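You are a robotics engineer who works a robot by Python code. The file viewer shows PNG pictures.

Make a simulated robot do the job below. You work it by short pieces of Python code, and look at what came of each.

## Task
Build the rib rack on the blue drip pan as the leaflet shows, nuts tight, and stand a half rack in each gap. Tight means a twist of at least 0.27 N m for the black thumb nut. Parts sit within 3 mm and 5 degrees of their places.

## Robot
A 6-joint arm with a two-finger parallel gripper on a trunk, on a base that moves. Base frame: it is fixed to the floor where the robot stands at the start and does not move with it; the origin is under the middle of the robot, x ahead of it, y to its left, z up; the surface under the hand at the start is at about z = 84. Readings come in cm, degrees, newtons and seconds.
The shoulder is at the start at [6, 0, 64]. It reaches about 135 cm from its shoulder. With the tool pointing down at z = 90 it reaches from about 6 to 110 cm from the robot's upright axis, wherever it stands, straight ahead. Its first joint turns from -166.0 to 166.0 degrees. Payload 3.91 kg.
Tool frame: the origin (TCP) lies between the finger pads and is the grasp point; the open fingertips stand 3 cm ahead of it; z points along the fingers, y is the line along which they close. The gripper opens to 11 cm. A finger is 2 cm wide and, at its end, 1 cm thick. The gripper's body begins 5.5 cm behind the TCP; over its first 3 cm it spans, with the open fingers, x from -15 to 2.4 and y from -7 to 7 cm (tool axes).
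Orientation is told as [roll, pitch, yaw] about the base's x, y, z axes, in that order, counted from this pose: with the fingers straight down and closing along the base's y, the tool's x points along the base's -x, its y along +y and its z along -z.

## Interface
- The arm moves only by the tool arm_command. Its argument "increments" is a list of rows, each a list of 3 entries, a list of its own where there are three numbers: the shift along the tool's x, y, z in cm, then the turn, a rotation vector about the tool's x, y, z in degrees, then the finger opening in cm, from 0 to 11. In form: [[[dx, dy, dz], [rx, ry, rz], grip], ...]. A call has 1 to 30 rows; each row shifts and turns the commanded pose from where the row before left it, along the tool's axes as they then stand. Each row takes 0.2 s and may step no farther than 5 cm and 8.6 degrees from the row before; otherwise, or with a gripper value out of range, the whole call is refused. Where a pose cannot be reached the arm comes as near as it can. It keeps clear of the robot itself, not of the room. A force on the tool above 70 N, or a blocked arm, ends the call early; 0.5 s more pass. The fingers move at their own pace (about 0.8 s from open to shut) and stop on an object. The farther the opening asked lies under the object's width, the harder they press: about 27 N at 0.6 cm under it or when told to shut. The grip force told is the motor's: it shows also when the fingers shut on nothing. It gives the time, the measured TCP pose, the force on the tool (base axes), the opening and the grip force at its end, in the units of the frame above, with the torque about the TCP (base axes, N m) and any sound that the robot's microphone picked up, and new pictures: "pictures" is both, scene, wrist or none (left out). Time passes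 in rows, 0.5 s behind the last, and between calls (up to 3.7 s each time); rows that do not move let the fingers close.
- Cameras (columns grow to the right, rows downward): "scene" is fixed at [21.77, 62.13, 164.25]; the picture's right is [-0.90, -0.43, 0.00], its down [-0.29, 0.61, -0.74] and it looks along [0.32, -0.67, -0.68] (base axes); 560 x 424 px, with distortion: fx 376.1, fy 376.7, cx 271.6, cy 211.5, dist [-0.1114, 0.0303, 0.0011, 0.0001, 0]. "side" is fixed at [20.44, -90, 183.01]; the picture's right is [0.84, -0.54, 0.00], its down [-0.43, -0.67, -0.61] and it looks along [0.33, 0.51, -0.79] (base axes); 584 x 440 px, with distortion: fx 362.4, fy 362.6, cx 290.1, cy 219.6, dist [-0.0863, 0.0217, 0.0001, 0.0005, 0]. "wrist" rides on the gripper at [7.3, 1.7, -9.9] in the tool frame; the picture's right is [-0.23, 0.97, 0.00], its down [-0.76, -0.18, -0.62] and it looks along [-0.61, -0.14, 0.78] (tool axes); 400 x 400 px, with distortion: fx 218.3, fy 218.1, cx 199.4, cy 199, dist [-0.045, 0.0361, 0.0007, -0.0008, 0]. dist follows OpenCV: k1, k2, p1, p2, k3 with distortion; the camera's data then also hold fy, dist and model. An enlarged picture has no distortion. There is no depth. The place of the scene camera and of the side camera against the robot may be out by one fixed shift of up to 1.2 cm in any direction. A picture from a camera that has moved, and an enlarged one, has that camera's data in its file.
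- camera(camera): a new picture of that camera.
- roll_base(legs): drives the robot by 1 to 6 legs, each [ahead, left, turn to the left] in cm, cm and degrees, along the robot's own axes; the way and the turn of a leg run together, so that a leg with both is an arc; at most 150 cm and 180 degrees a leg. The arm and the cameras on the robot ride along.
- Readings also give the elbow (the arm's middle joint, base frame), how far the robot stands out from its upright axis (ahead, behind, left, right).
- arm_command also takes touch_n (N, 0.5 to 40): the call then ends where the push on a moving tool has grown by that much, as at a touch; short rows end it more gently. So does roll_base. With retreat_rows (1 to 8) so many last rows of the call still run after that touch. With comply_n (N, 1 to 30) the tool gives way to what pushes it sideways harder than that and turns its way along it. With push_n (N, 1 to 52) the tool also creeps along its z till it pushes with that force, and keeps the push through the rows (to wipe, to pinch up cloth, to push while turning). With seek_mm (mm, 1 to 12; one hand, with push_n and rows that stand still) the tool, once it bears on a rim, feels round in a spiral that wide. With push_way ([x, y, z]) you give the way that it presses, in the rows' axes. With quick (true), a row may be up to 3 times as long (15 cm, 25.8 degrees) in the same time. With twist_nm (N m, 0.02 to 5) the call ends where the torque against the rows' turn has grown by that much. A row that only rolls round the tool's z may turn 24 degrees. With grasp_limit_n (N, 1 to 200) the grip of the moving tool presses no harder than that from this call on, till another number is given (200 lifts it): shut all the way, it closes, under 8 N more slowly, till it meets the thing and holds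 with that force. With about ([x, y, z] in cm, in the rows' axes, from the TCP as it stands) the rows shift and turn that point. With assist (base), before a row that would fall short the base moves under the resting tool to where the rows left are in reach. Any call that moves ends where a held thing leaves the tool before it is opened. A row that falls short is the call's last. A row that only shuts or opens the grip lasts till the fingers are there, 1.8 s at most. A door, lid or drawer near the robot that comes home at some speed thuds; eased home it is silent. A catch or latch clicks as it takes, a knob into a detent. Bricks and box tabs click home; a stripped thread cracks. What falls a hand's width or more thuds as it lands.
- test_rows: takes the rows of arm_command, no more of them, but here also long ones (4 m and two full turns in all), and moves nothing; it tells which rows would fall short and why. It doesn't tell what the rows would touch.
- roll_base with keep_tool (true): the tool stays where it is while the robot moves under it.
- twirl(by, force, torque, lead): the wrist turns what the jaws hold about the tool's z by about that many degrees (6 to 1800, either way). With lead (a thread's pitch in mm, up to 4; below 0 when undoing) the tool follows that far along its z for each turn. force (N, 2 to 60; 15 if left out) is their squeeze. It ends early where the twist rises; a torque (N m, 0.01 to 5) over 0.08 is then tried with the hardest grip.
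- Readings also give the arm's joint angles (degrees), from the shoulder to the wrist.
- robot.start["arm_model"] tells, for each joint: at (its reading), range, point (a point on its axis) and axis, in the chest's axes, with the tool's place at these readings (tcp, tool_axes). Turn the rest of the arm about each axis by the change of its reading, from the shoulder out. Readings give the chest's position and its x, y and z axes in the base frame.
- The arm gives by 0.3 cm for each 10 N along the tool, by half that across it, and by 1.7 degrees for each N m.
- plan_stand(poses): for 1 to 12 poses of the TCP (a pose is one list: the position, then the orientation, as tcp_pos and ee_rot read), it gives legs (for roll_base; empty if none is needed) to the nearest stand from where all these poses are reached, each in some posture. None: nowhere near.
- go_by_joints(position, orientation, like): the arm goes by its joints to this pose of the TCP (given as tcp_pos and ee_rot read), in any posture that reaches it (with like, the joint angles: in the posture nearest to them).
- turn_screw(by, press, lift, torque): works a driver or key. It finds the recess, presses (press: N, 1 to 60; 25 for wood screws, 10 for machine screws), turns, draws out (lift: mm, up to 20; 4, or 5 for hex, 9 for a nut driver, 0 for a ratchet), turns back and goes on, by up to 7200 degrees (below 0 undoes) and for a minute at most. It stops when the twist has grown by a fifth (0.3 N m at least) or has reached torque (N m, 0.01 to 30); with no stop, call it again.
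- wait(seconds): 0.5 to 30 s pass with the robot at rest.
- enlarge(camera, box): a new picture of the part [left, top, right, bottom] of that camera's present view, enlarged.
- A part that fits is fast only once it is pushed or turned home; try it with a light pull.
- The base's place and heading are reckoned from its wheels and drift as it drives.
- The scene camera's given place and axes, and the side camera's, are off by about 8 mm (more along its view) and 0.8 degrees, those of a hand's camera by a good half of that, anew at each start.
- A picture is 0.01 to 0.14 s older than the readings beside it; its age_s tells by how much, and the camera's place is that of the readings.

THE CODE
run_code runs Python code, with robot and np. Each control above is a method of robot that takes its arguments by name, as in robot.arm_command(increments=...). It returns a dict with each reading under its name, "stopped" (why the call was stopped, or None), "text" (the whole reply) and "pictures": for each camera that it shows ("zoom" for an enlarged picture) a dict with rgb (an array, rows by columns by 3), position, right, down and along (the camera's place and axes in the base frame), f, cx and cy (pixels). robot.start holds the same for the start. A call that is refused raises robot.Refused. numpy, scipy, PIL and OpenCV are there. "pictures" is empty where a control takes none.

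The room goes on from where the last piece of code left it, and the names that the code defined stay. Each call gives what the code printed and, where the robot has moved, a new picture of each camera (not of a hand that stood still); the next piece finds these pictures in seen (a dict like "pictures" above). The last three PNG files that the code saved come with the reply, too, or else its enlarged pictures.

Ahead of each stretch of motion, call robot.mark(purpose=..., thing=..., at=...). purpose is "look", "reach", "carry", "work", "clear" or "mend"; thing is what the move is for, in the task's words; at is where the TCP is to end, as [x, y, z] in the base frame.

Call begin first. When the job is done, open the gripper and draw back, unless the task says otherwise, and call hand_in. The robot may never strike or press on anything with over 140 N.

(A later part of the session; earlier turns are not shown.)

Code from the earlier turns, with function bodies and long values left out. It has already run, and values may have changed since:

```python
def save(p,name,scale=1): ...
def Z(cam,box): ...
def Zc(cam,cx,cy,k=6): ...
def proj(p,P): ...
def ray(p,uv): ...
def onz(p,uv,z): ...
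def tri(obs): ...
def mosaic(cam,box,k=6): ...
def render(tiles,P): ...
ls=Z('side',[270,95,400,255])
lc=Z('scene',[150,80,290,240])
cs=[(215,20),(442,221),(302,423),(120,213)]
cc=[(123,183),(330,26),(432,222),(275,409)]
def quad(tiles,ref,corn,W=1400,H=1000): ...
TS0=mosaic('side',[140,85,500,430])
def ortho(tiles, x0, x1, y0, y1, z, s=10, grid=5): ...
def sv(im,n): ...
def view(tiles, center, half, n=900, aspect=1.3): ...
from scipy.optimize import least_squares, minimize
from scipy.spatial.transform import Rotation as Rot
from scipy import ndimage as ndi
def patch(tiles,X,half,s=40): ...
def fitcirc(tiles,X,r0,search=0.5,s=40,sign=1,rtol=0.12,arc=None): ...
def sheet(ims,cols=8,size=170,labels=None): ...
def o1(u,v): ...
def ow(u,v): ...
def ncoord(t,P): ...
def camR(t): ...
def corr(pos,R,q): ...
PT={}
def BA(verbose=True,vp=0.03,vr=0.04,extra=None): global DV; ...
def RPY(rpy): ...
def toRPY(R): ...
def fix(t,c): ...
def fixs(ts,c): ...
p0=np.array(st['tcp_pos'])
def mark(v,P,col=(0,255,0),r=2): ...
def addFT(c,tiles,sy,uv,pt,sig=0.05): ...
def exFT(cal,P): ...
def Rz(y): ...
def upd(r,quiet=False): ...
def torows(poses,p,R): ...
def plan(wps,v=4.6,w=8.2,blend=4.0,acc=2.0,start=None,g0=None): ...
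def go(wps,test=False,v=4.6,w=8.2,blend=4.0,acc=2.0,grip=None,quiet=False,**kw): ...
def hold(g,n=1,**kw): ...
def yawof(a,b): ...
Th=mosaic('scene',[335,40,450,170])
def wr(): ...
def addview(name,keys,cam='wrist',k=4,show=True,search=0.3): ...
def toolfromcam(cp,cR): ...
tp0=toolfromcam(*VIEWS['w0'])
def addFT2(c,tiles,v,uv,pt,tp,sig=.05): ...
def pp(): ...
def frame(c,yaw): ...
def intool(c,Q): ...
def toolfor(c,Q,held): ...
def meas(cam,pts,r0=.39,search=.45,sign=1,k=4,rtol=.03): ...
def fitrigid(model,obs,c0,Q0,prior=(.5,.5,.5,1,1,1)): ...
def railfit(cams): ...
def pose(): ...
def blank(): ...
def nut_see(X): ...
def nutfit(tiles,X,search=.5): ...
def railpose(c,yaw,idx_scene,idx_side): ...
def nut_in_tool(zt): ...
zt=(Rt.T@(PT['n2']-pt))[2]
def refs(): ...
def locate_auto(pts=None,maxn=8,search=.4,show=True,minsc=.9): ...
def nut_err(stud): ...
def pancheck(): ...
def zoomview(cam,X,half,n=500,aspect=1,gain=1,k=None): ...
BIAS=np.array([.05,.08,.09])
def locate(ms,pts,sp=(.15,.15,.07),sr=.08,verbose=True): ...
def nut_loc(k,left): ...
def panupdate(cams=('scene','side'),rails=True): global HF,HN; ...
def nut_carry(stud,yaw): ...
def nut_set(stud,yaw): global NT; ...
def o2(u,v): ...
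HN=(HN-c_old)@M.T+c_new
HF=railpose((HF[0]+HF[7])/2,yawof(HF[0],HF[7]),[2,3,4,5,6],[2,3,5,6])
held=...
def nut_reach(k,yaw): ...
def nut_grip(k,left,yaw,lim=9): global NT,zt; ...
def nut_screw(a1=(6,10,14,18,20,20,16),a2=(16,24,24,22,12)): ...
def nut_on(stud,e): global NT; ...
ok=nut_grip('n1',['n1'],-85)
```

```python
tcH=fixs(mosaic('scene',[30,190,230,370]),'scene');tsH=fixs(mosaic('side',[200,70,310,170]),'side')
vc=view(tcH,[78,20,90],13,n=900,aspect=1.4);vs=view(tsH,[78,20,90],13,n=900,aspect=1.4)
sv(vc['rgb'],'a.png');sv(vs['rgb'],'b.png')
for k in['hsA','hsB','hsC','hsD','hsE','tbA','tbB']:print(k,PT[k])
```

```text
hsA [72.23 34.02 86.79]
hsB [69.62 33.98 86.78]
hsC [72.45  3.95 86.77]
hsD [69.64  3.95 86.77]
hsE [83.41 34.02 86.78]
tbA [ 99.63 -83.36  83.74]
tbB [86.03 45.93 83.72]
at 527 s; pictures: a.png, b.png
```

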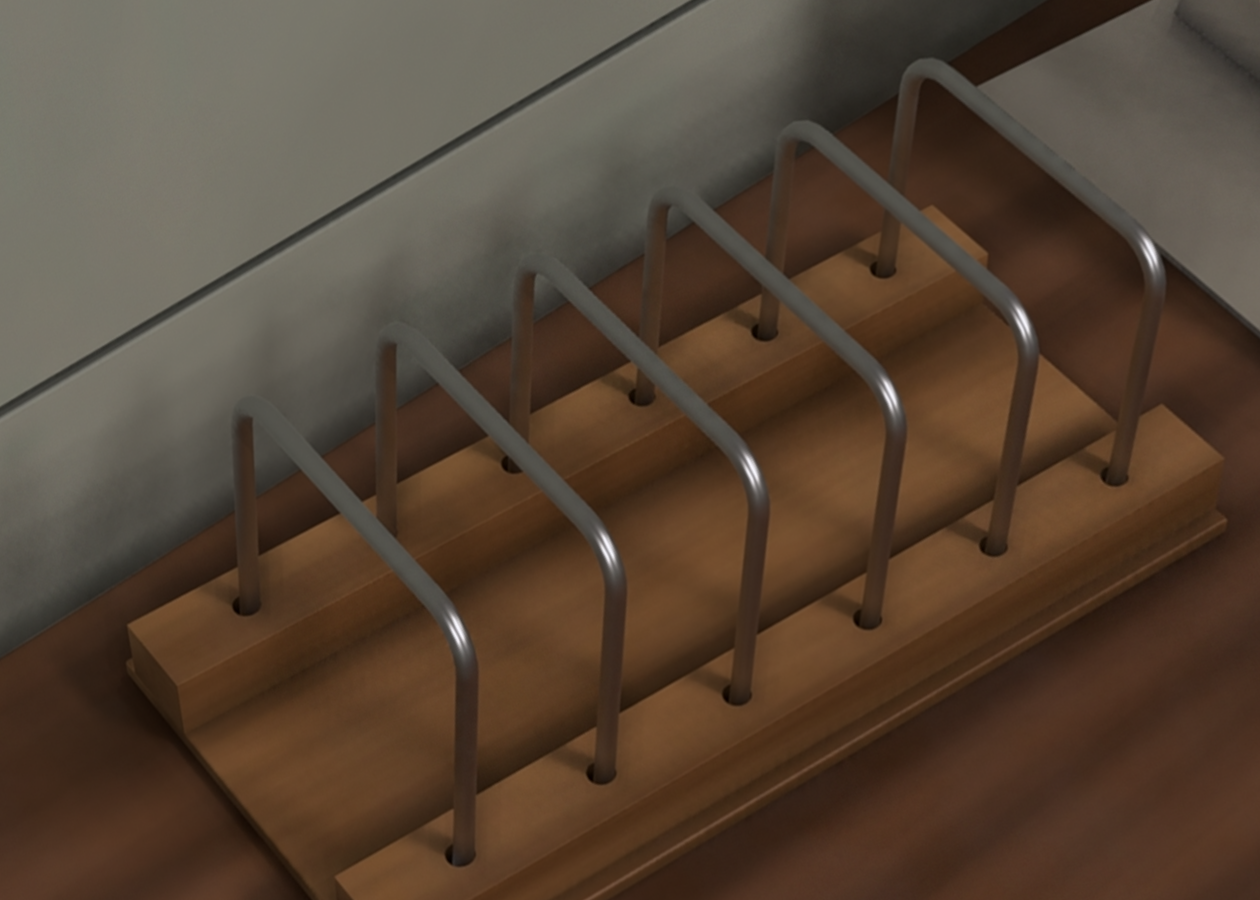

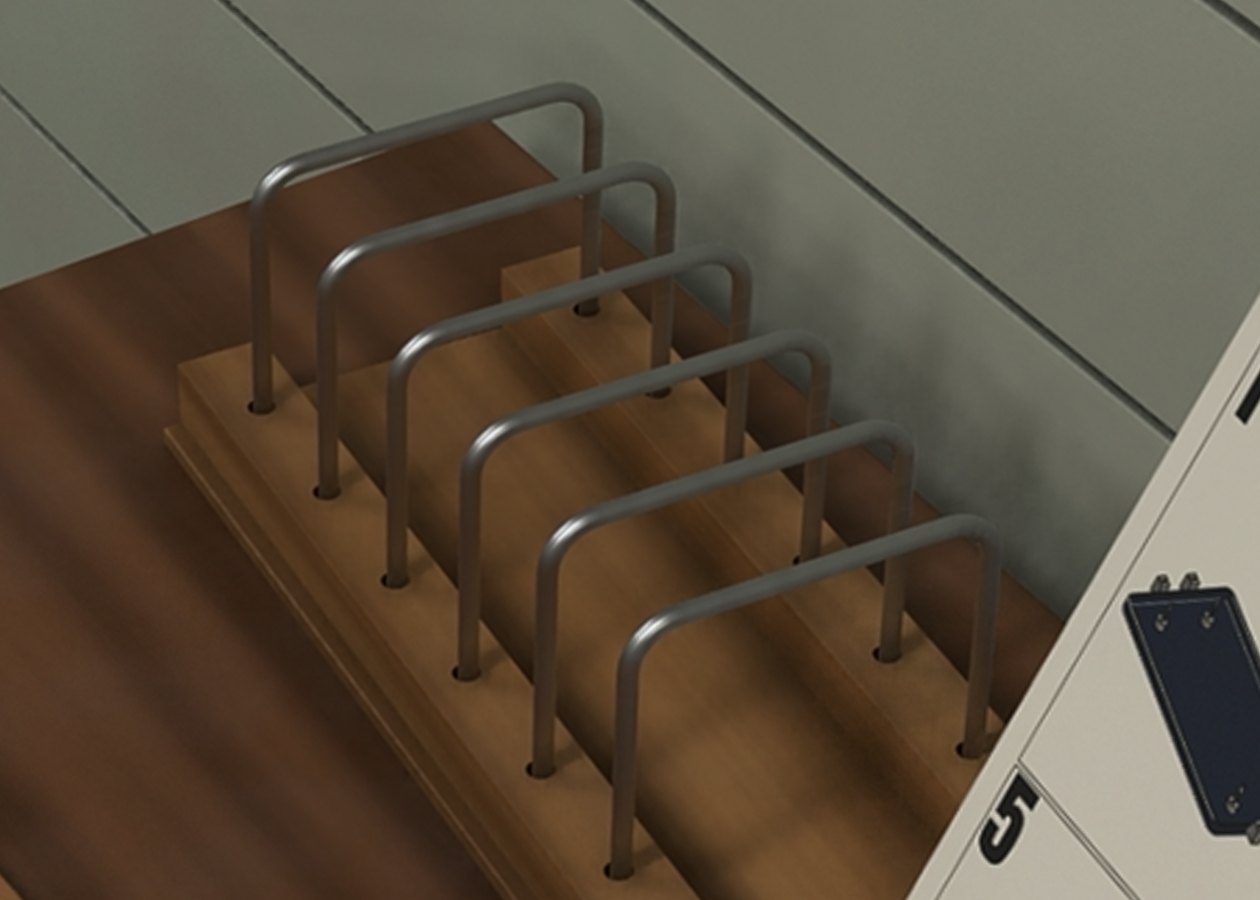

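```python
HW=5.5;WR=0.3;HL=10.0
def hoopsegs(L=None,lo=None):
    lo=-7.0 if lo is None else lo
    return [(np.array([-HW,0,-1.8]),np.array([-HW,0,lo])),(np.array([HW,0,-1.8]),np.array([HW,0,lo])),(np.array([-4.,0,0]),np.array([4.,0,0]))]
def wire_obs(v,c,Q,segs,n=14,search=.3,r=None):
    r=r or WR
    img=ndi.gaussian_filter(np.sqrt(v['rgb'].astype(float)+8),(1.2,1.2,0));out=[]
    for si,(a,b) in enumerate(segs):
        for t in np.linspace(0,1,n):
            m=a+(b-a)*t;X=c+Q@m;ax=Q@(b-a);ax/=np.linalg.norm(ax);d=X-v['position'];d/=np.linalg.norm(d);nn=np.cross(ax,d);nn/=np.linalg.norm(nn)
            s=np.arange(-search-r-.1,search+r+.1,.01)
            P=X+s[:,None,None]*nn+np.linspace(-.15,.15,5)[None,:,None]*ax;uv=proj(v,P)
            if uv.min()<1 or uv[...,0].max()>img.shape[1]-2 or uv[...,1].max()>img.shape[0]-2:continue
            pr=np.stack([ndi.map_coordinates(img[...,k],[uv[...,1],uv[...,0]],order=1).mean(1) for k in range(3)],-1)
            g=np.gradient(pr,axis=0);g=np.sqrt((g.mean(1))**2+6*((g-g.mean(1,keepdims=True))**2).sum(1))
            k=int(round(r/.01));sc=np.sqrt(g[:-2*k]*g[2*k:]);sm=s[k:-k];sc[np.abs(sm)>search]=0;i=sc.argmax()
            out.append(dict(m=m,ax=(b-a)/np.linalg.norm(b-a),o=v['position'],P=X+sm[i]*nn,w=sc[i],seg=si,v=v))
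    return out
def wire_fit(obs,c0,Q0,prior=(.5,.5,.5,2,2,2),verbose=False):
    M=np.array([o['m'] for o in obs]);A=np.array([o['ax'] for o in obs]);O=np.array([o['o'] for o in obs]);D=np.array([o['P']-o['o'] for o in obs]);D/=np.linalg.norm(D,axis=1)[:,None]
    w=np.array([o['w'] for o in obs]);w=np.clip(w/np.median(w),.2,1.3)
    def e(x):
        Q=Q0@Rot.from_rotvec(np.radians(x[3:])).as_matrix();n=np.cross(A@Q.T,D);n/=np.linalg.norm(n,axis=1)[:,None]
        return ((c0+x[:3]+M@Q.T-O)*n).sum(1)
    x=np.zeros(6)
    for fs in(3,1): x=least_squares(lambda x:np.r_[e(x)*w/.025,x/np.array(prior)],x,loss='cauchy',f_scale=fs).x
    if verbose:print('wire inliers %d/%d med %.3f'%((np.abs(e(x))<.04).sum(),len(obs),np.median(np.abs(e(x)))))
    return c0+x[:3],Q0@Rot.from_rotvec(np.radians(x[3:])).as_matrix()
def eul(Q):return Rot.from_matrix(Q).as_euler('xyz',degrees=True)
def drawwire(v,c,Q,segs,col=(0,255,0)):
    for a,b in segs:mark(v,[c+Q@(a+(b-a)*t) for t in np.linspace(0,1,7)],col,1)
for a,b in(((1118,478),(622,872)),((886,270),(972,750)),((463,855),(262,407)),((248,607),(589,310))):print(tri([(vc,a),(vs,b)]))
man=[]
for v,pts in((vc,{0:[(1119,470),(1153,300)],1:[(887,262),(908,100)],2:[(980,103),(1100,205)]}),(vs,{0:[(622,860),(629,690)],1:[(973,740),(992,570)],2:[(720,603),(920,538)]})):
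    for si,ps in pts.items():
        a,b=hoopsegs()[si]
        for uv in ps:man.append(dict(m=a,ax=(b-a)/np.linalg.norm(b-a),o=v['position'],P=v['position']+ray(v,uv),w=1))
c,Q=wire_fit(man,np.array([76.5,7.2,95.5]),np.eye(3),(3,3,3,5,5,5),True);print(c,eul(Q))
HOOP=[];vc2=dict(vc,rgb=vc['rgb'].copy());vs2=dict(vs,rgb=vs['rgb'].copy())
for i in range(6):
    ci,Qi=(c,Q) if i==0 else (HOOP[-1][0]+[0,4.7,0],HOOP[-1][1])
    for s in(.4,.15): ci,Qi=wire_fit(wire_obs(vc,ci,Qi,hoopsegs(),search=s)+wire_obs(vs,ci,Qi,hoopsegs(),search=s),ci,Qi,verbose=s<.2)
    HOOP.append((ci,Qi));print(i,ci,eul(Qi));drawwire(vc2,ci,Qi,hoopsegs());drawwire(vs2,ci,Qi,hoopsegs())
sv(vc2['rgb'],'a.png');sv(vs2['rgb'],'b.png')
```

```text
(array([71.03,  7.04, 86.72]), [0.08269702801016304, 0.082697028010182])
(array([82.01,  7.08, 86.78]), [0.05916354822476608, 0.0591635482247843])
(array([70.99, 30.76, 86.78]), [0.049410895537946406, 0.049410895537965814])
(array([82.05, 30.79, 86.72]), [0.07622106994496147, 0.076221069944969])
wire inliers 11/12 med 0.006
[76.59  6.48 95.54] [3.31 0.32 0.17]
wire inliers 80/84 med 0.001
0 [76.55  6.53 95.58] [ 3.2  -0.03  0.06]
wire inliers 75/84 med 0.002
1 [76.54 11.26 95.58] [ 3.27 -0.04  0.1 ]
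wire inliers 80/84 med 0.008
2 [76.53 16.   95.58] [ 3.17 -0.08  0.05]
wire inliers 74/84 med 0.002
3 [76.53 20.73 95.59] [ 3.14 -0.11  0.03]
wire inliers 78/84 med 0.004
4 [76.53 25.47 95.59] [ 3.13 -0.08 -0.04]
wire inliers 79/84 med 0.007
5 [76.52 30.19 95.59] [ 3.18 -0.11  0.02]
at 527 s; pictures: a.png, b.png
```

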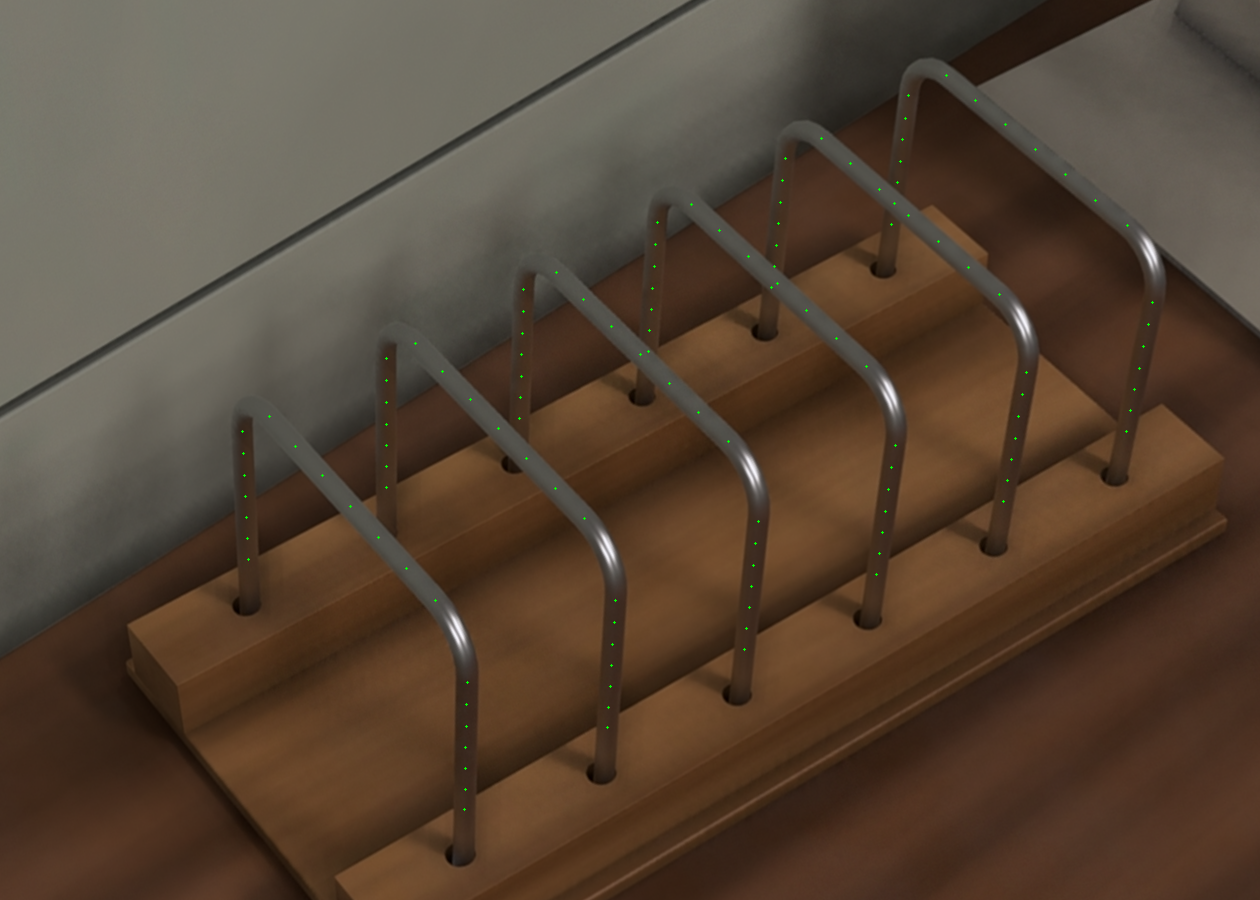

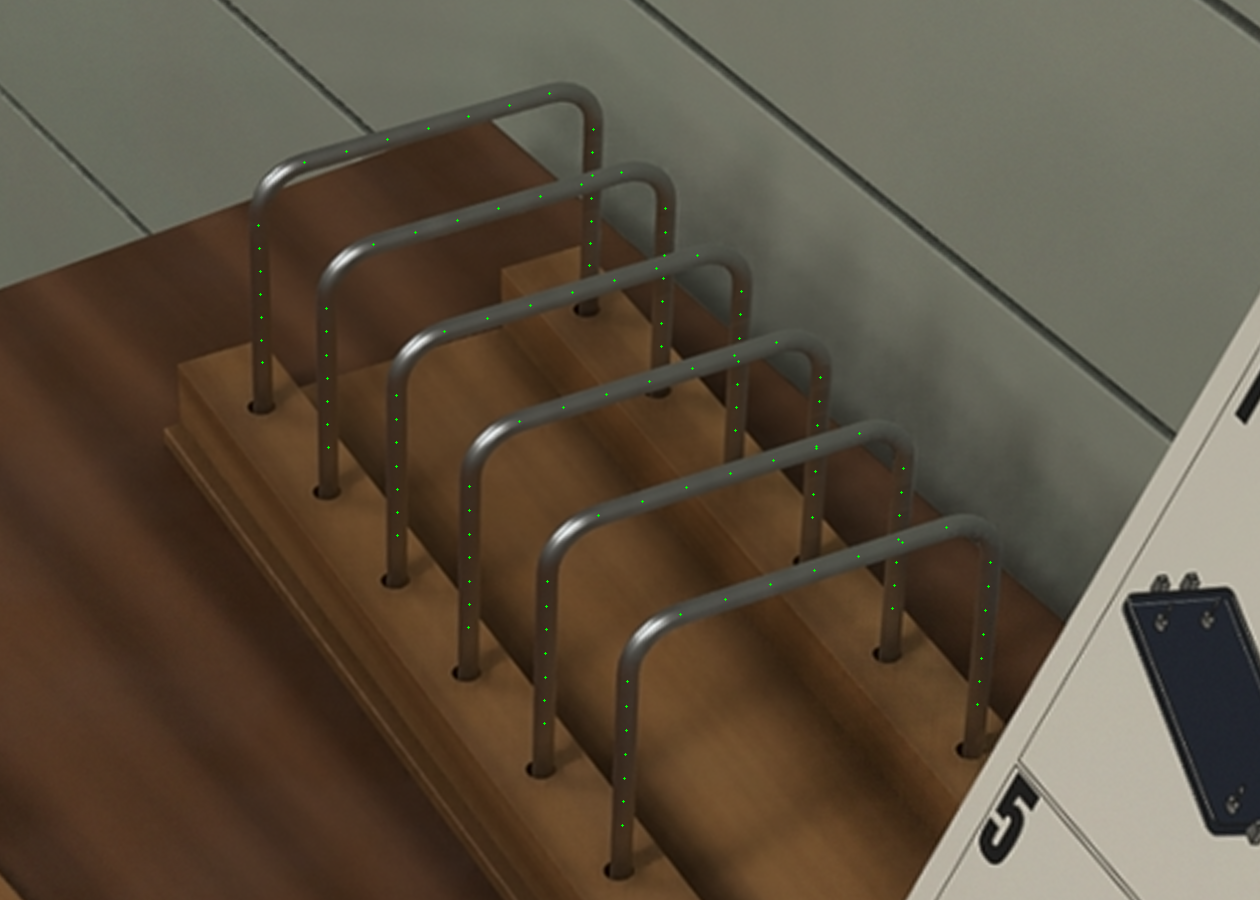

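```python
def plane(v,a,b):
    n=np.cross(ray(v,a),ray(v,b));return n/np.linalg.norm(n),v['position']
n1,o1_=plane(vc,(0,413),(700,0));n2,o2_=plane(vs,(640,0),(1172,437))
for y in(0,15,35):
    print(y,np.linalg.solve(np.array([n1,n2,[0,1,0]]),[n1@o1_,n2@o2_,y]))
# hand outline from the start pictures
ths=fixs(TS0,'side');thc=fixs(Th,'scene');hs=view(ths,p0+[2,0,10],16,n=700,aspect=1);hc=view(thc,p0+[2,0,10],16,n=700,aspect=1)
tp,tR=tp0
HAND={'copper':[(x,y,z) for x,z in((-11.3,-7.2),(-15,-8.5),(-12.8,-15.6),(-9,-14.3)) for y in(-4.2,4.2)],
'body':[(x,y,z) for x in(-2.5,2.5) for y in(-5.5,5.5) for z in(-5.5,-11)],
'cam':[(x,y,z) for x in(7.2,10.8) for y in(.3,3.6) for z in(-9,-13)],
'wrist':[(x,y,z) for x in(-5,5) for y in(-5,5) for z in(-20.5,)]}
for v in(hs,hc):
    for k,col in zip(HAND,((0,255,0),(255,255,0),(255,0,0),(255,0,255))):mark(v,[tp+tR@np.array(x) for x in HAND[k]],col,3)
sv(np.hstack([hs['rgb'],hc['rgb']]),'a.png')
```

```text
0 [94.23  0.   89.31]
15 [101.16  15.    79.6 ]
35 [110.39  35.    66.65]
at 527 s; pictures: a.png
```

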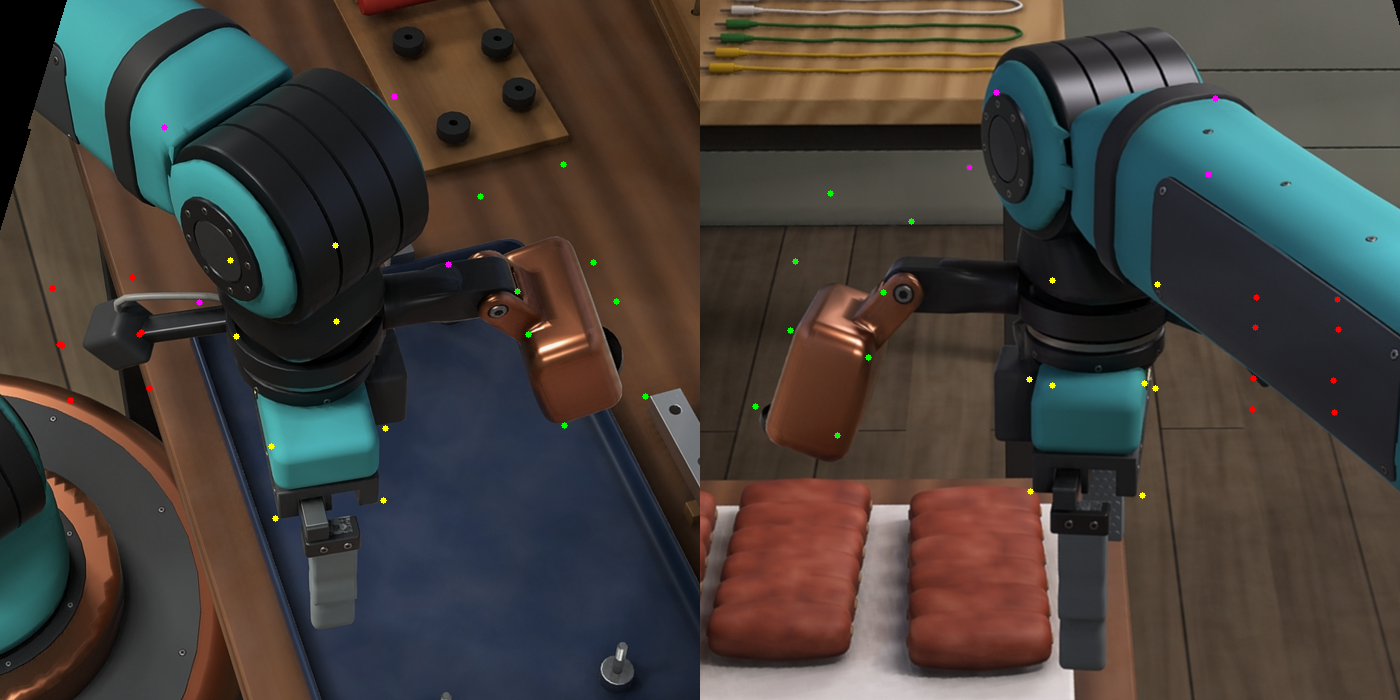

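```python
t=fix(Z('side',[400,330,545,440]),'side');sv(t['rgb'],'a.png');tw_=t
t2=fix(Z('scene',[255,20,400,130]),'scene');sv(t2['rgb'],'b.png')
```

```text
at 527 s; pictures: a.png, b.png
```

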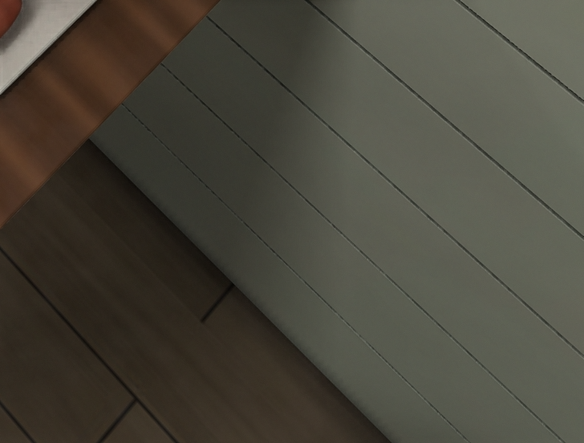

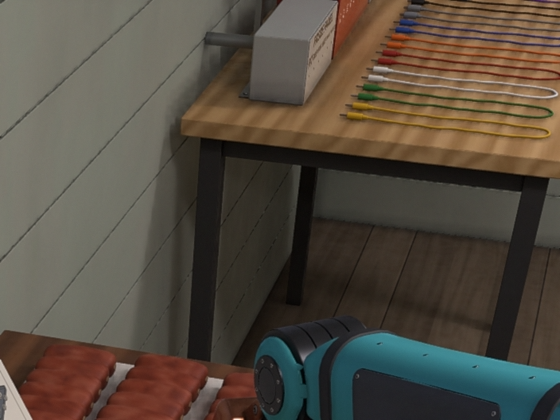

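```python
a=onz(tw_,[90,140],0);b=onz(tw_,[390,442],0);c_=onz(t2,[290,260],0);print(a,b,c_)
wallx=lambda y:a[0]+(y-a[1])*(-0.1052)
print([wallx(y) for y in(-83,0,30,46)],PT['tbA'],PT['tbB'])
WA=a.copy();wallx=lambda y:WA[0]-(y-WA[1])*0.1052
HAND={'copper':[(x,y,z) for x,z in((-11.3,-5.6),(-15.2,-6.8),(-12.8,-14),(-9,-14.3)) for y in(-4.2,4.2)],
'body':[(x,y,z) for x in(-2.5,2.5) for y in(-6,6) for z in(-5.5,-11)],
'cam':[(x,y,z) for x in(6.5,10) for y in(0,3.6) for z in(-9,-13)],
'wrist':[(x,y,z) for x in(-5.5,5.5) for y in(-5.5,5.5) for z in(-16,-25)]}
HP=np.array(sum(HAND.values(),[]),float)
TH=28
Rh=RPY([0,-TH,0])   # tool in the hoop's frame
hH=np.array([0,0,1.7])  # bar middle in the tool
def hooptool(c,Q):
    R=Q@Rh;return c-R@hH,R
for i in(0,5):
    q,R=hooptool(*HOOP[i]);P=q+HP@R.T;print(q,toRPY(R),'wall gap',(wallx(P[:,1])-P[:,0]).min(),'min y',P[:,1].min(),'min z',P[:,2].min())
q,R=hooptool(*HOOP[0]);p,Rn=pose()
go([(p+[0,0,9],Rn,3.0),([60,0,103],R,2.2),(q-R@[0,0,5],R,2.2),(q,R,2.2)],test=True)
blank()
```

```text
[102.63 -84.42   0.  ] [ 107.22 -128.14    0.  ] [ 125.33 -308.74    0.  ]
[np.float64(102.4796671239335), np.float64(93.7480671239335), np.float64(90.59206712393349), np.float64(88.90886712393349)] [ 99.63 -83.36  83.74] [86.03 45.93 83.72]
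[75.75  6.44 97.07] [  3.62 -27.98  -1.64] wall gap 6.740115302921694 min y -0.4344235565746315 min z 100.31276421864737
[75.72 30.11 97.08] [  3.61 -28.06  -1.67] wall gap 4.294603966011209 min y 23.24627752550171 min z 100.30428768739522
18 rows
every row is in reach
at 527 s; pictures: scene, wrist, side, a.png
```

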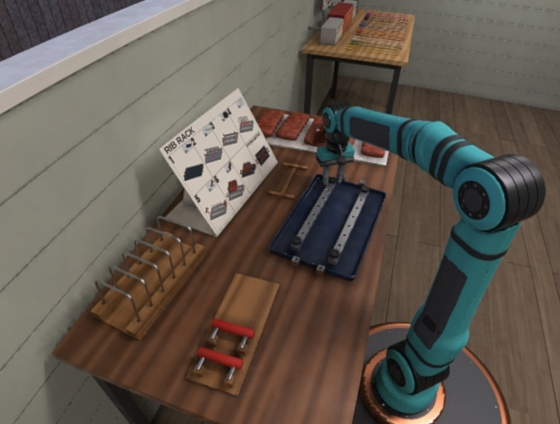

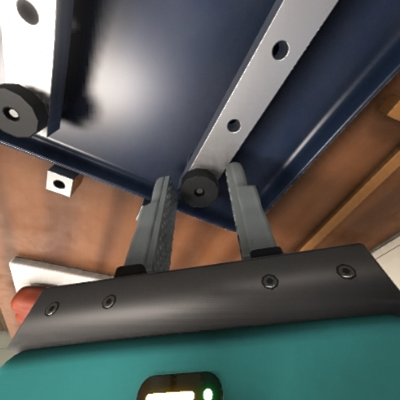

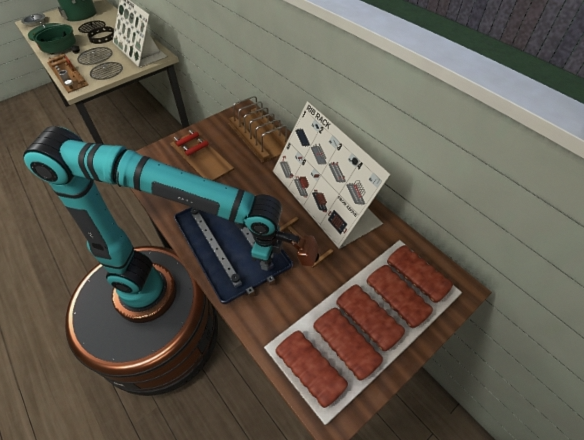

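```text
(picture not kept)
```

```python
LC=np.array([tri([(fix(ls,'side'),a),(fix(lc,'scene'),b)])[0] for a,b in zip(cs,cc)]);print(LC)
def leafgap(P):
    P=np.atleast_2d(P);z=np.clip(P[:,2],83.9,LC[0,2]);xl=69.0+(z-84)*(LC[0,0]-69.0)/(LC[0,2]-84)
    dx=np.maximum(xl-P[:,0],0)*.87;dy=np.maximum(np.maximum(P[:,1]-LC[0,1],LC[1,1]-P[:,1]),0);dz=np.maximum(P[:,2]-LC[0,2],0)
    return np.sqrt(dx**2+dy**2+dz**2)
def check(wps,extra=None,**kw):
    rows,out=plan(wps,**kw);pts=HP if extra is None else np.vstack([HP,extra]);g=[]
    for q,R,_ in out:
        P=q+pts@R.T;g.append((leafgap(P).min(),(wallx(P[:,1])-P[:,0]).min(),(q+HP@R.T)[:,2].min()))
    g=np.array(g);print(len(rows),'rows; leaflet gap %.1f wall gap %.1f hand low %.1f'%tuple(g.min(0)));return g.min(0)
TH=23;Rh=RPY([0,-TH,0])
def hoop_reach(i,up=9.0,first=False):
    q,R=hooptool(*HOOP[i]);q=q-BIAS;p,Rn=pose();hov=q-R@[0,0,2.4]
    robot.mark(purpose='reach',thing='hoop',at=[float(x) for x in q])
    wps=[(p+[0,0,up],Rn,3.0 if first else 2.4),([61,min(q[1]-4,q[1]*.75),102.5],R,2.4),(q-R@[0,0,6],R,2.4),(hov,R,2.4)]
    kw=dict(v=4.6,blend=[3,6,2.5],acc=2.8);g=check(wps,**kw)
    if min(g[:2])<1.2:print('TOO CLOSE');return
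    go(wps,**kw);pp()
def hoop_views(c,Q,cams=('scene','side','wrist'),half=8.5):
    return [zoomview(cam,c+Q@[0,0,-5.3],half*(1.15 if cam=='wrist' else 1),n=620,aspect=1,k=3 if cam=='wrist' else 6) for cam in cams]
def hoop_fit(c,Q,vs,segs=None,prior=(.5,.5,.5,2,2,2),ss=(.45,.15)):
    segs=segs or hoopsegs()
    for s in ss: c,Q=wire_fit(sum([wire_obs(v,c,Q,segs,search=s) for v in vs],[]),c,Q,prior,verbose=s==ss[-1])
    return c,Q
def showh(vs,c,Q,segs=None,name='a.png'):
    out=[]
    for v in vs:
        v=dict(v,rgb=v['rgb'].copy());drawwire(v,c,Q,segs or hoopsegs());out.append(v['rgb'])
    sv(np.hstack(out),name)
hoop_reach(0,first=True)
vs=hoop_views(*HOOP[0]);c,Q=hoop_fit(*HOOP[0],vs[:2]);print('fixed',c,eul(Q))
cw,Qw=hoop_fit(c,Q,vs[2:],prior=(.15,.3,.1,.15,.1,.15));print('wrist',cw,eul(Qw));showh(vs,cw,Qw)
```

```text
[[ 84.97  -2.85 110.41]
 [ 84.41 -44.8  110.37]
 [ 69.62 -44.58  84.19]
 [ 69.94  -2.6   84.56]]
18 rows; leaflet gap 4.3 wall gap 6.5 hand low 96.6
t 531.2 p [74.96, 6.41, 99.24] rot [3.3, -23.1, -1.5] F [0.0, 0.0, 0.5] T [0.02, 0.01, 0.02] gap 2.47 0.2 j [-5.1, 1.4, 0.0, 98.3, 0.9, 56.7, 5.5] stop None ["joints allow a turn about the tool's z of: [160.0, -170.0]", 'stops so far: 1, the hardest at 107 N']
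pose [75.03  6.41 99.25] [  3.29 -23.11  -1.43]
wire inliers 72/84 med 0.009
fixed [76.55  6.52 95.55] [ 3.02 -0.08  0.05]
wire inliers 39/42 med 0.005
wrist [76.51  6.53 95.51] [ 3.11 -0.08  0.07]
at 531 s; pictures: scene, wrist, side, a.png
```

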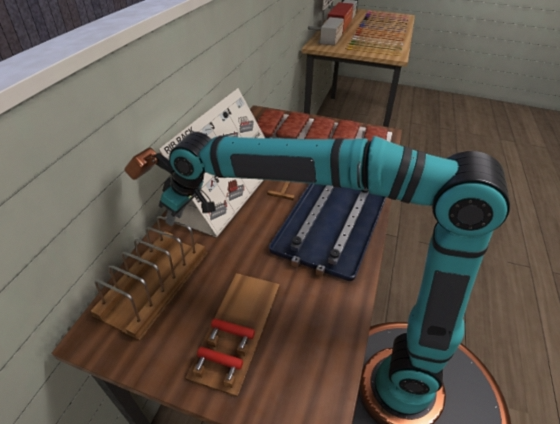

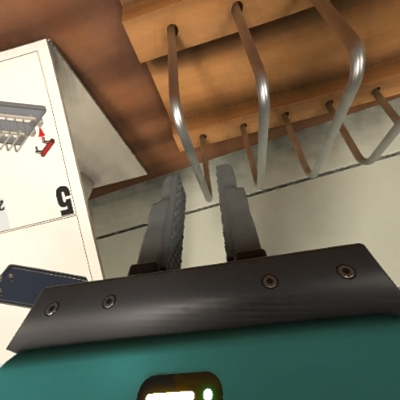

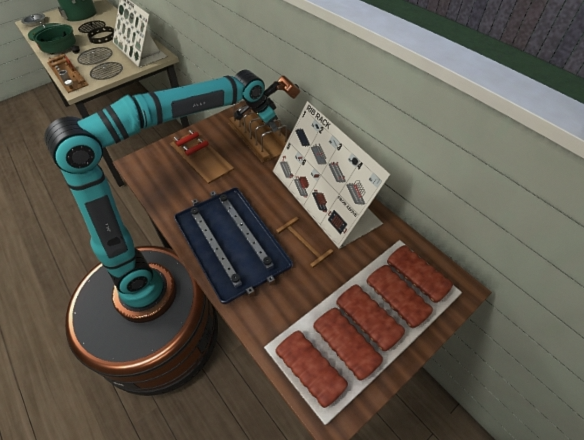

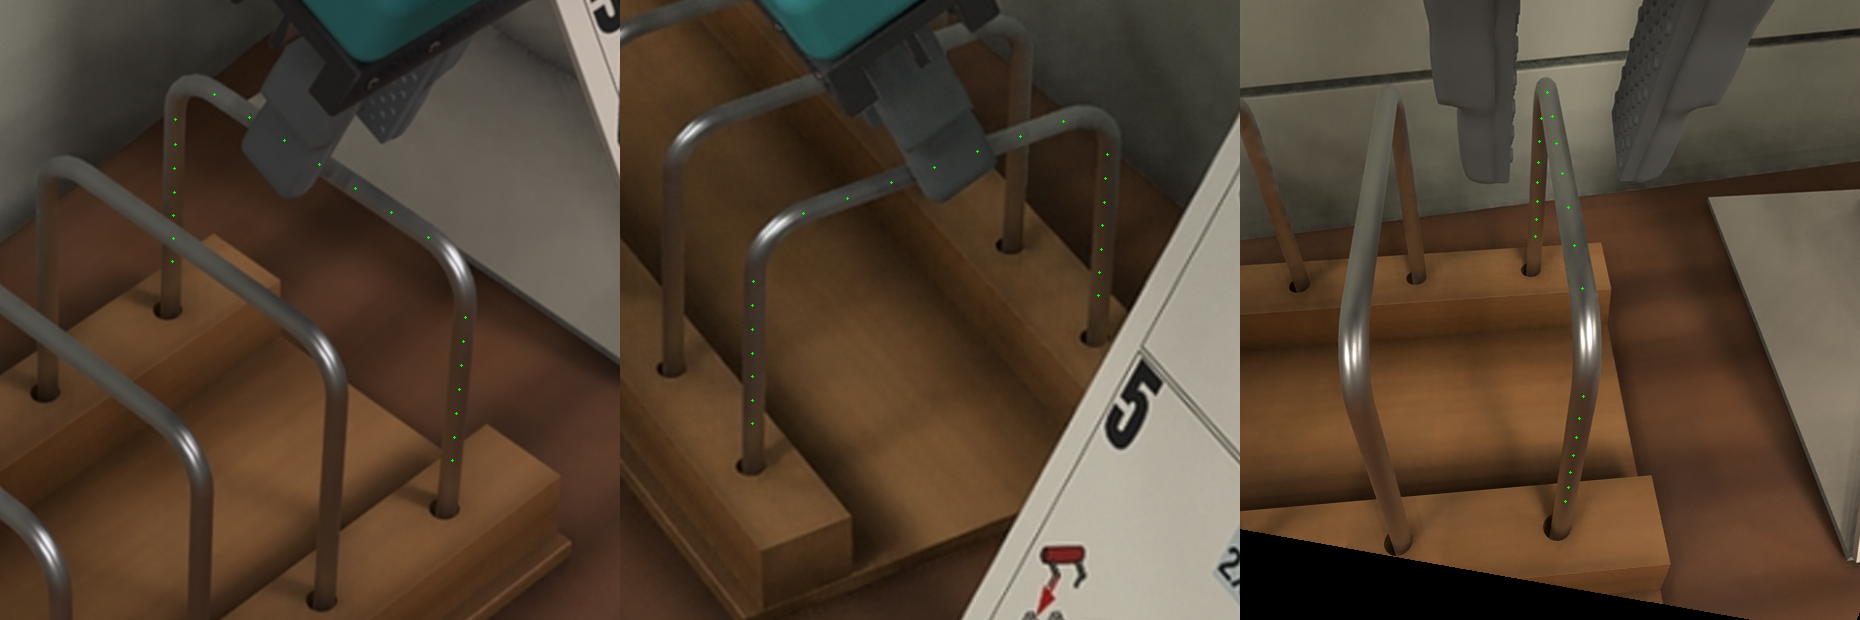

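```python
panupdate()
print(HN[[1,6]],HF[[1,6]],np.linalg.norm(HF-HN,axis=1))
HL=11.7
def slot(j):
    c=(HN[j]+HF[j])/2;return c,Rot.from_euler('z',yawof(HN[j],HF[j]),degrees=True).as_matrix()
def hoop_take(i,cw):
    global held
    w=robot.camera(camera='wrist')['pictures']['wrist'];a,A=toolfromcam(w['position'],camR(w))
    p,R=pose();c,Q=HOOP[i];d=cw+[0,.08,0]-(a+A@hH)
    go([(p+d,R,2.0)],v=1.3,acc=1.5,quiet=True)
    hold(0);p,R=pose()
    hh=R.T@(c-(p+BIAS));hh[1]=0
    held=(hh,R.T@Q);print('held',hh)
def hoop_carry(i,j,gap=.7):
    p,R=pose();c,Q=HOOP[i];cs_,Qs=slot(j)
    q,Rq=toolfor(cs_+[0,0,HL+gap]-BIAS,Qs,held)
    robot.mark(purpose='carry',thing='hoop into the rails',at=[float(q[0]),float(q[1]),float(q[2]-3.6)])
    up=p+Q@[0,0,7.2]
    wps=[(up,R,0),([60,min(p[1]-4,p[1]*.7),up[2]+.3],Rq,0),([q[0],q[1],up[2]+.3],Rq,0),(q,Rq,0)]
    ex=np.array([held[0]+held[1]@[x,0,z] for x in(-5.8,5.8) for z in(0,-HL)])
    kw=dict(v=4.2,blend=[3.4,6,2.8],acc=3.2);g=check(wps,ex,**kw)
    if min(g[:2])<1.2:print('TOO CLOSE');return
    go(wps,**kw);pp()
def hoop_see(j,lo=-10.3,cams=('scene','side','wrist')):
    global held
    p,R=pose();c=p+BIAS+R@held[0];Q=R@held[1];segs=hoopsegs(lo=lo)
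    vs=hoop_views(c,Q,cams)
    c,Q=hoop_fit(c,Q,vs[:2],segs,prior=(.4,.4,.4,2,1.5,1),ss=(.5,.25,.12));showh(vs,c,Q,segs)
    held=(R.T@(c-p-BIAS),R.T@Q)
    e=[c+Q@[-HW,0,-HL]-HN[j],c+Q@[HW,0,-HL]-HF[j]];print('hoop',c,eul(Q),'tips - holes',e[0],e[1]);return c,Q,np.array(e),vs
hoop_take(0,cw);hoop_carry(0,6)
c,Q,e,vs=hoop_see(6)
out=[]
for cam in('scene','side'):
    for x in(-HW,HW):
        v=zoomview(cam,c+Q@[x,0,-11.5],2,n=400,aspect=.8);mark(v,[c+Q@[x,0,-z] for z in(10,10.5,11,11.5,12)],r=1);out.append(v['rgb'])
sv(np.hstack(out),'b.png')
```

```text
pan moved [ 0.01 -0.05 -0.03] 6 0.00677608262338758
res [0.02 0.01 0.01 0.   0.02 0.   0.01 0.01 0.02 0.  ]
10 [ 35.7  -22.66  87.11] [  0.    0.  -90.7]
res [0.02 0.01 0.   0.02 0.01 0.01 0.01 0.02 0.   0.02]
10 [ 46.79 -22.81  87.12] [  0.    -0.   -90.45]
[[ 35.83 -11.91  87.11]
 [ 35.57 -33.41  87.11]] [[ 46.88 -12.06  87.12]
 [ 46.71 -33.56  87.12]] [11.03 11.04 11.06 11.08 11.1  11.12 11.14 11.16]
t 532.9 p [75.82, 6.24, 96.96] rot [3.3, -23.1, -1.4] F [-1.4, -0.1, -0.1] T [-0.01, -0.01, 0.02] gap 0.47 27.4 j [-4.9, 2.4, 0.0, 99.6, 1.0, 54.6, 5.2] stop None ['mean force: [-0.27, -0.24, 0.36]', "joints allow a turn about the tool's z of: [160.0, -170.0]", 'stops so far: 1, the hardest at 107 N']
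held [-0.02  0.    1.64]
20 rows; leaflet gap 4.2 wall gap 5.6 hand low 101.4
t 537.4 p [40.3, -33.29, 100.81] rot [-0.2, -23.3, -0.9] F [0.7, -0.4, -1.0] T [0.0, 0.02, 0.0] gap 0.47 27.6 j [51.7, -16.9, 0.0, 114.2, 19.0, 68.5, -55.6] stop None ["joints allow a turn about the tool's z of: [220.0, -110.0]", 'stops so far: 1, the hardest at 107 N']
pose [ 40.25 -33.36 100.73] [ -0.28 -23.23  -0.83]
wire inliers 73/84 med 0.011
hoop [ 40.9  -33.31  99.28] [ 1.41 -0.1  -1.17] tips - holes [-0.14  0.5   0.46] [-0.28  0.42  0.47]
at 537 s; pictures: scene, wrist, side, a.png, b.png
```

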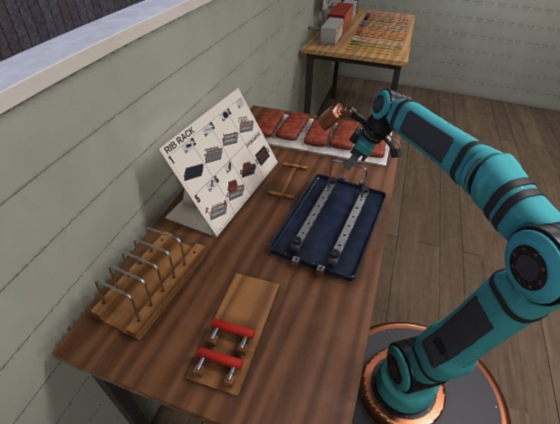

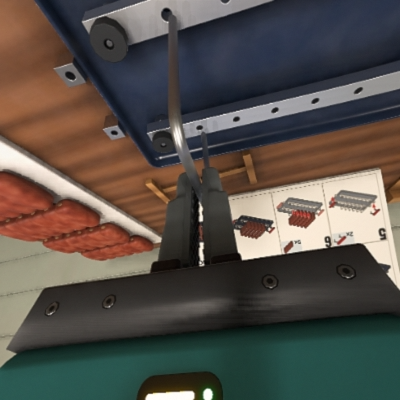

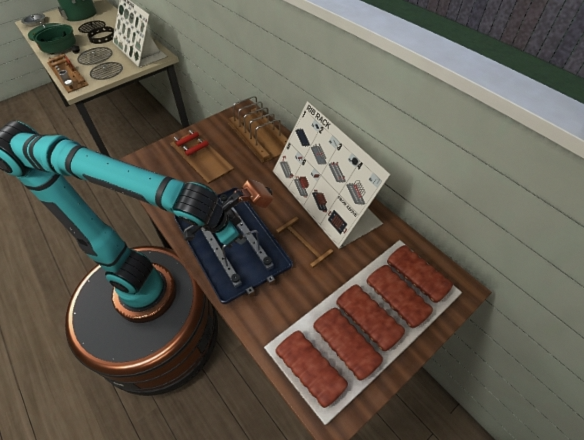

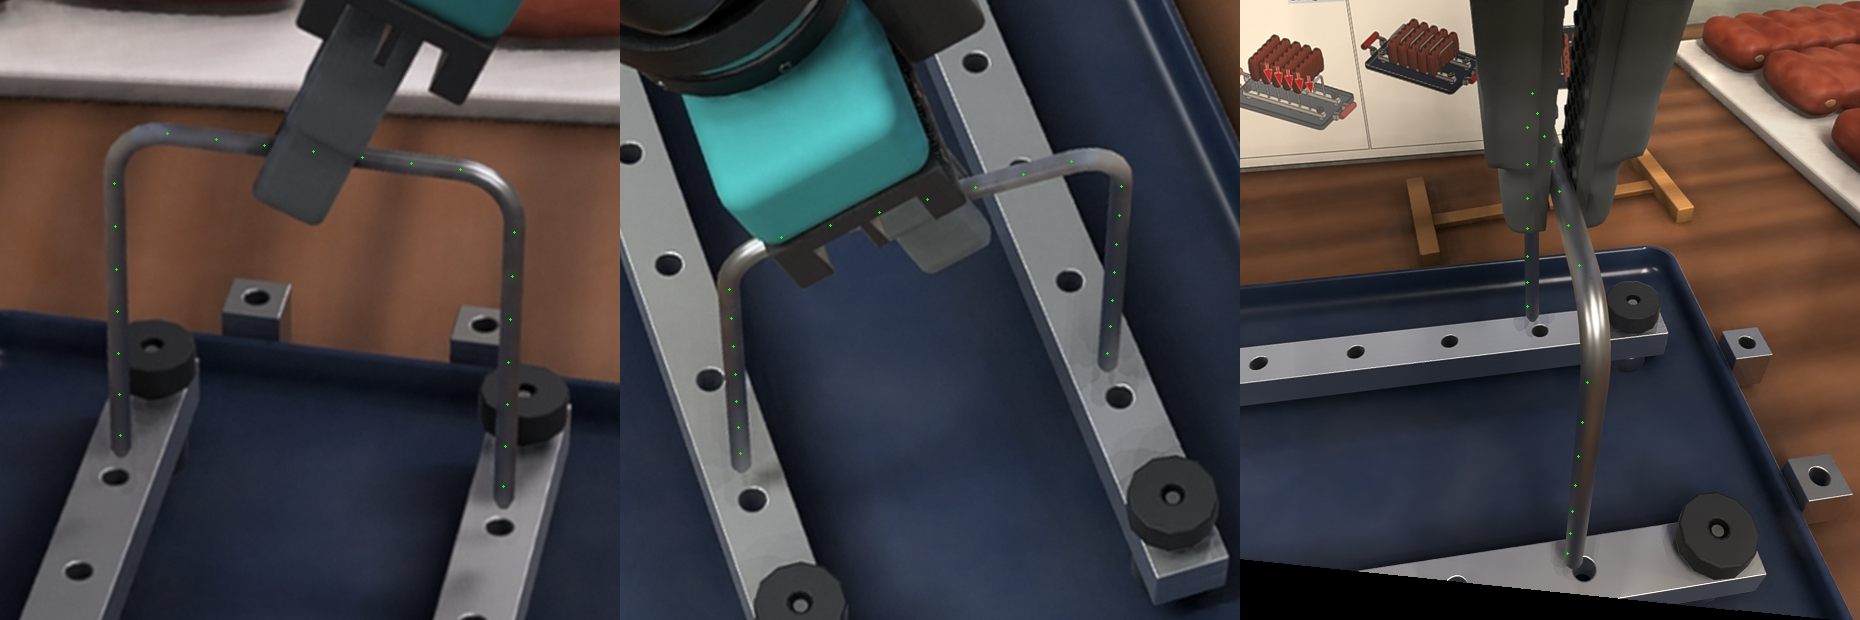

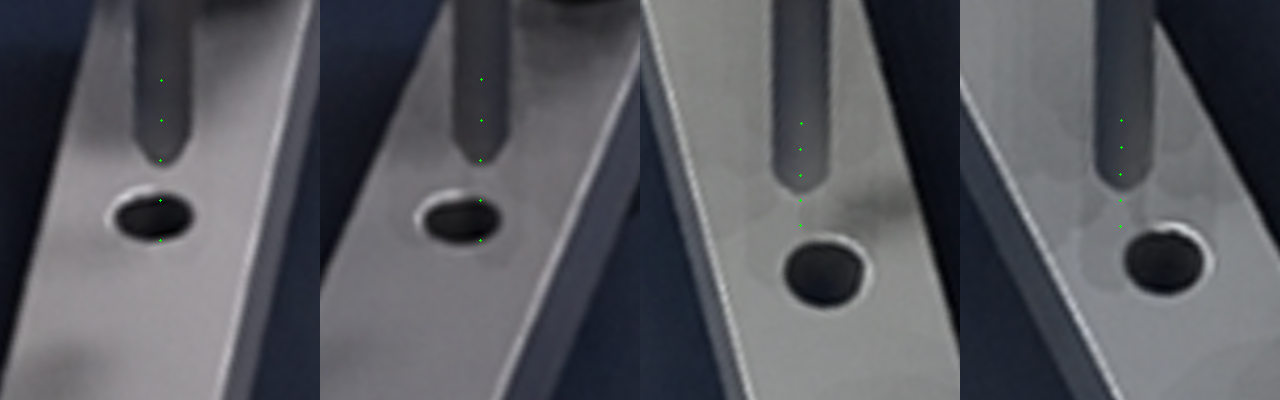

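```python
HL=11.1
def hoop_trim(j,c,Q,gap=.3,g=.8):
    p,R=pose();cs_,Qs=slot(j)
    rv=Rot.from_matrix(Qs@Q.T).as_rotvec(degrees=True);rv=np.sign(rv)*np.maximum(np.abs(rv)-.15,0);rv[np.abs(rv)<.3]=0
    dR=Rot.from_rotvec(rv,degrees=True).as_matrix();tip=c+Q@[0,0,-HL];d=cs_+[0,0,gap]-tip;d[:2]*=g
    go([(tip+d+dR@(p-tip),dR@R,0)],v=.5,w=2,acc=1,quiet=True)
def hoop_in(j,c,Q,e,depth=3.3,touch=5):
    p,R=pose();m=e.mean(0);d=np.r_[-m[:2]*.6,0]
    go([(p+d+[0,0,-max(m[2],.15)],R,0),(p+d+[0,0,-m[2]-depth],R,0)],v=.3,acc=1,blend=0,touch_n=touch)
    p2,_=pose();print('tip depth',p[2]-p2[2]-m[2])
hoop_trim(6,c,Q);c,Q,e,vs=hoop_see(6)
if np.linalg.norm(e[:,:2],axis=1).max()<.25:
    hoop_in(6,c,Q,e);c,Q,e,vs=hoop_see(6,lo=-8)
```

```text
wire inliers 75/84 med 0.011
hoop [ 41.11 -33.42  98.54] [-0.15  0.02 -1.23] tips - holes [0.04 0.08 0.33] [-0.1  -0.01  0.33]
t 542.4 p [40.52, -33.51, 97.08] rot [-1.5, -23.2, -0.4] F [1.8, 0.2, 1.7] T [-0.02, -0.06, 0.03] gap 0.47 27.1 j [51.4, -16.6, 0.0, 117.9, 18.8, 63.7, -56.9] stop stopped in row 14: the force on the tool changed by as much as was asked; the commanded pose now lies on the row's line, as far along as the tool got ["joints allow a turn about the tool's z of: [230.0, -110.0]", 'stops so far: 1, the hardest at 107 N', "stopped in row 14: the force on the tool changed by as much as was asked; the commanded pose now lies on the row's line, as far along as the tool got"]
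tip depth 2.724258571974879
wire inliers 71/84 med 0.011
hoop [ 41.09 -33.48  95.49] [ 0.14 -0.18 -1.06] tips - holes [ 0.06  0.06 -2.74] [-0.08 -0.   -2.71]
at 542 s; pictures: scene, wrist, side, a.png
```

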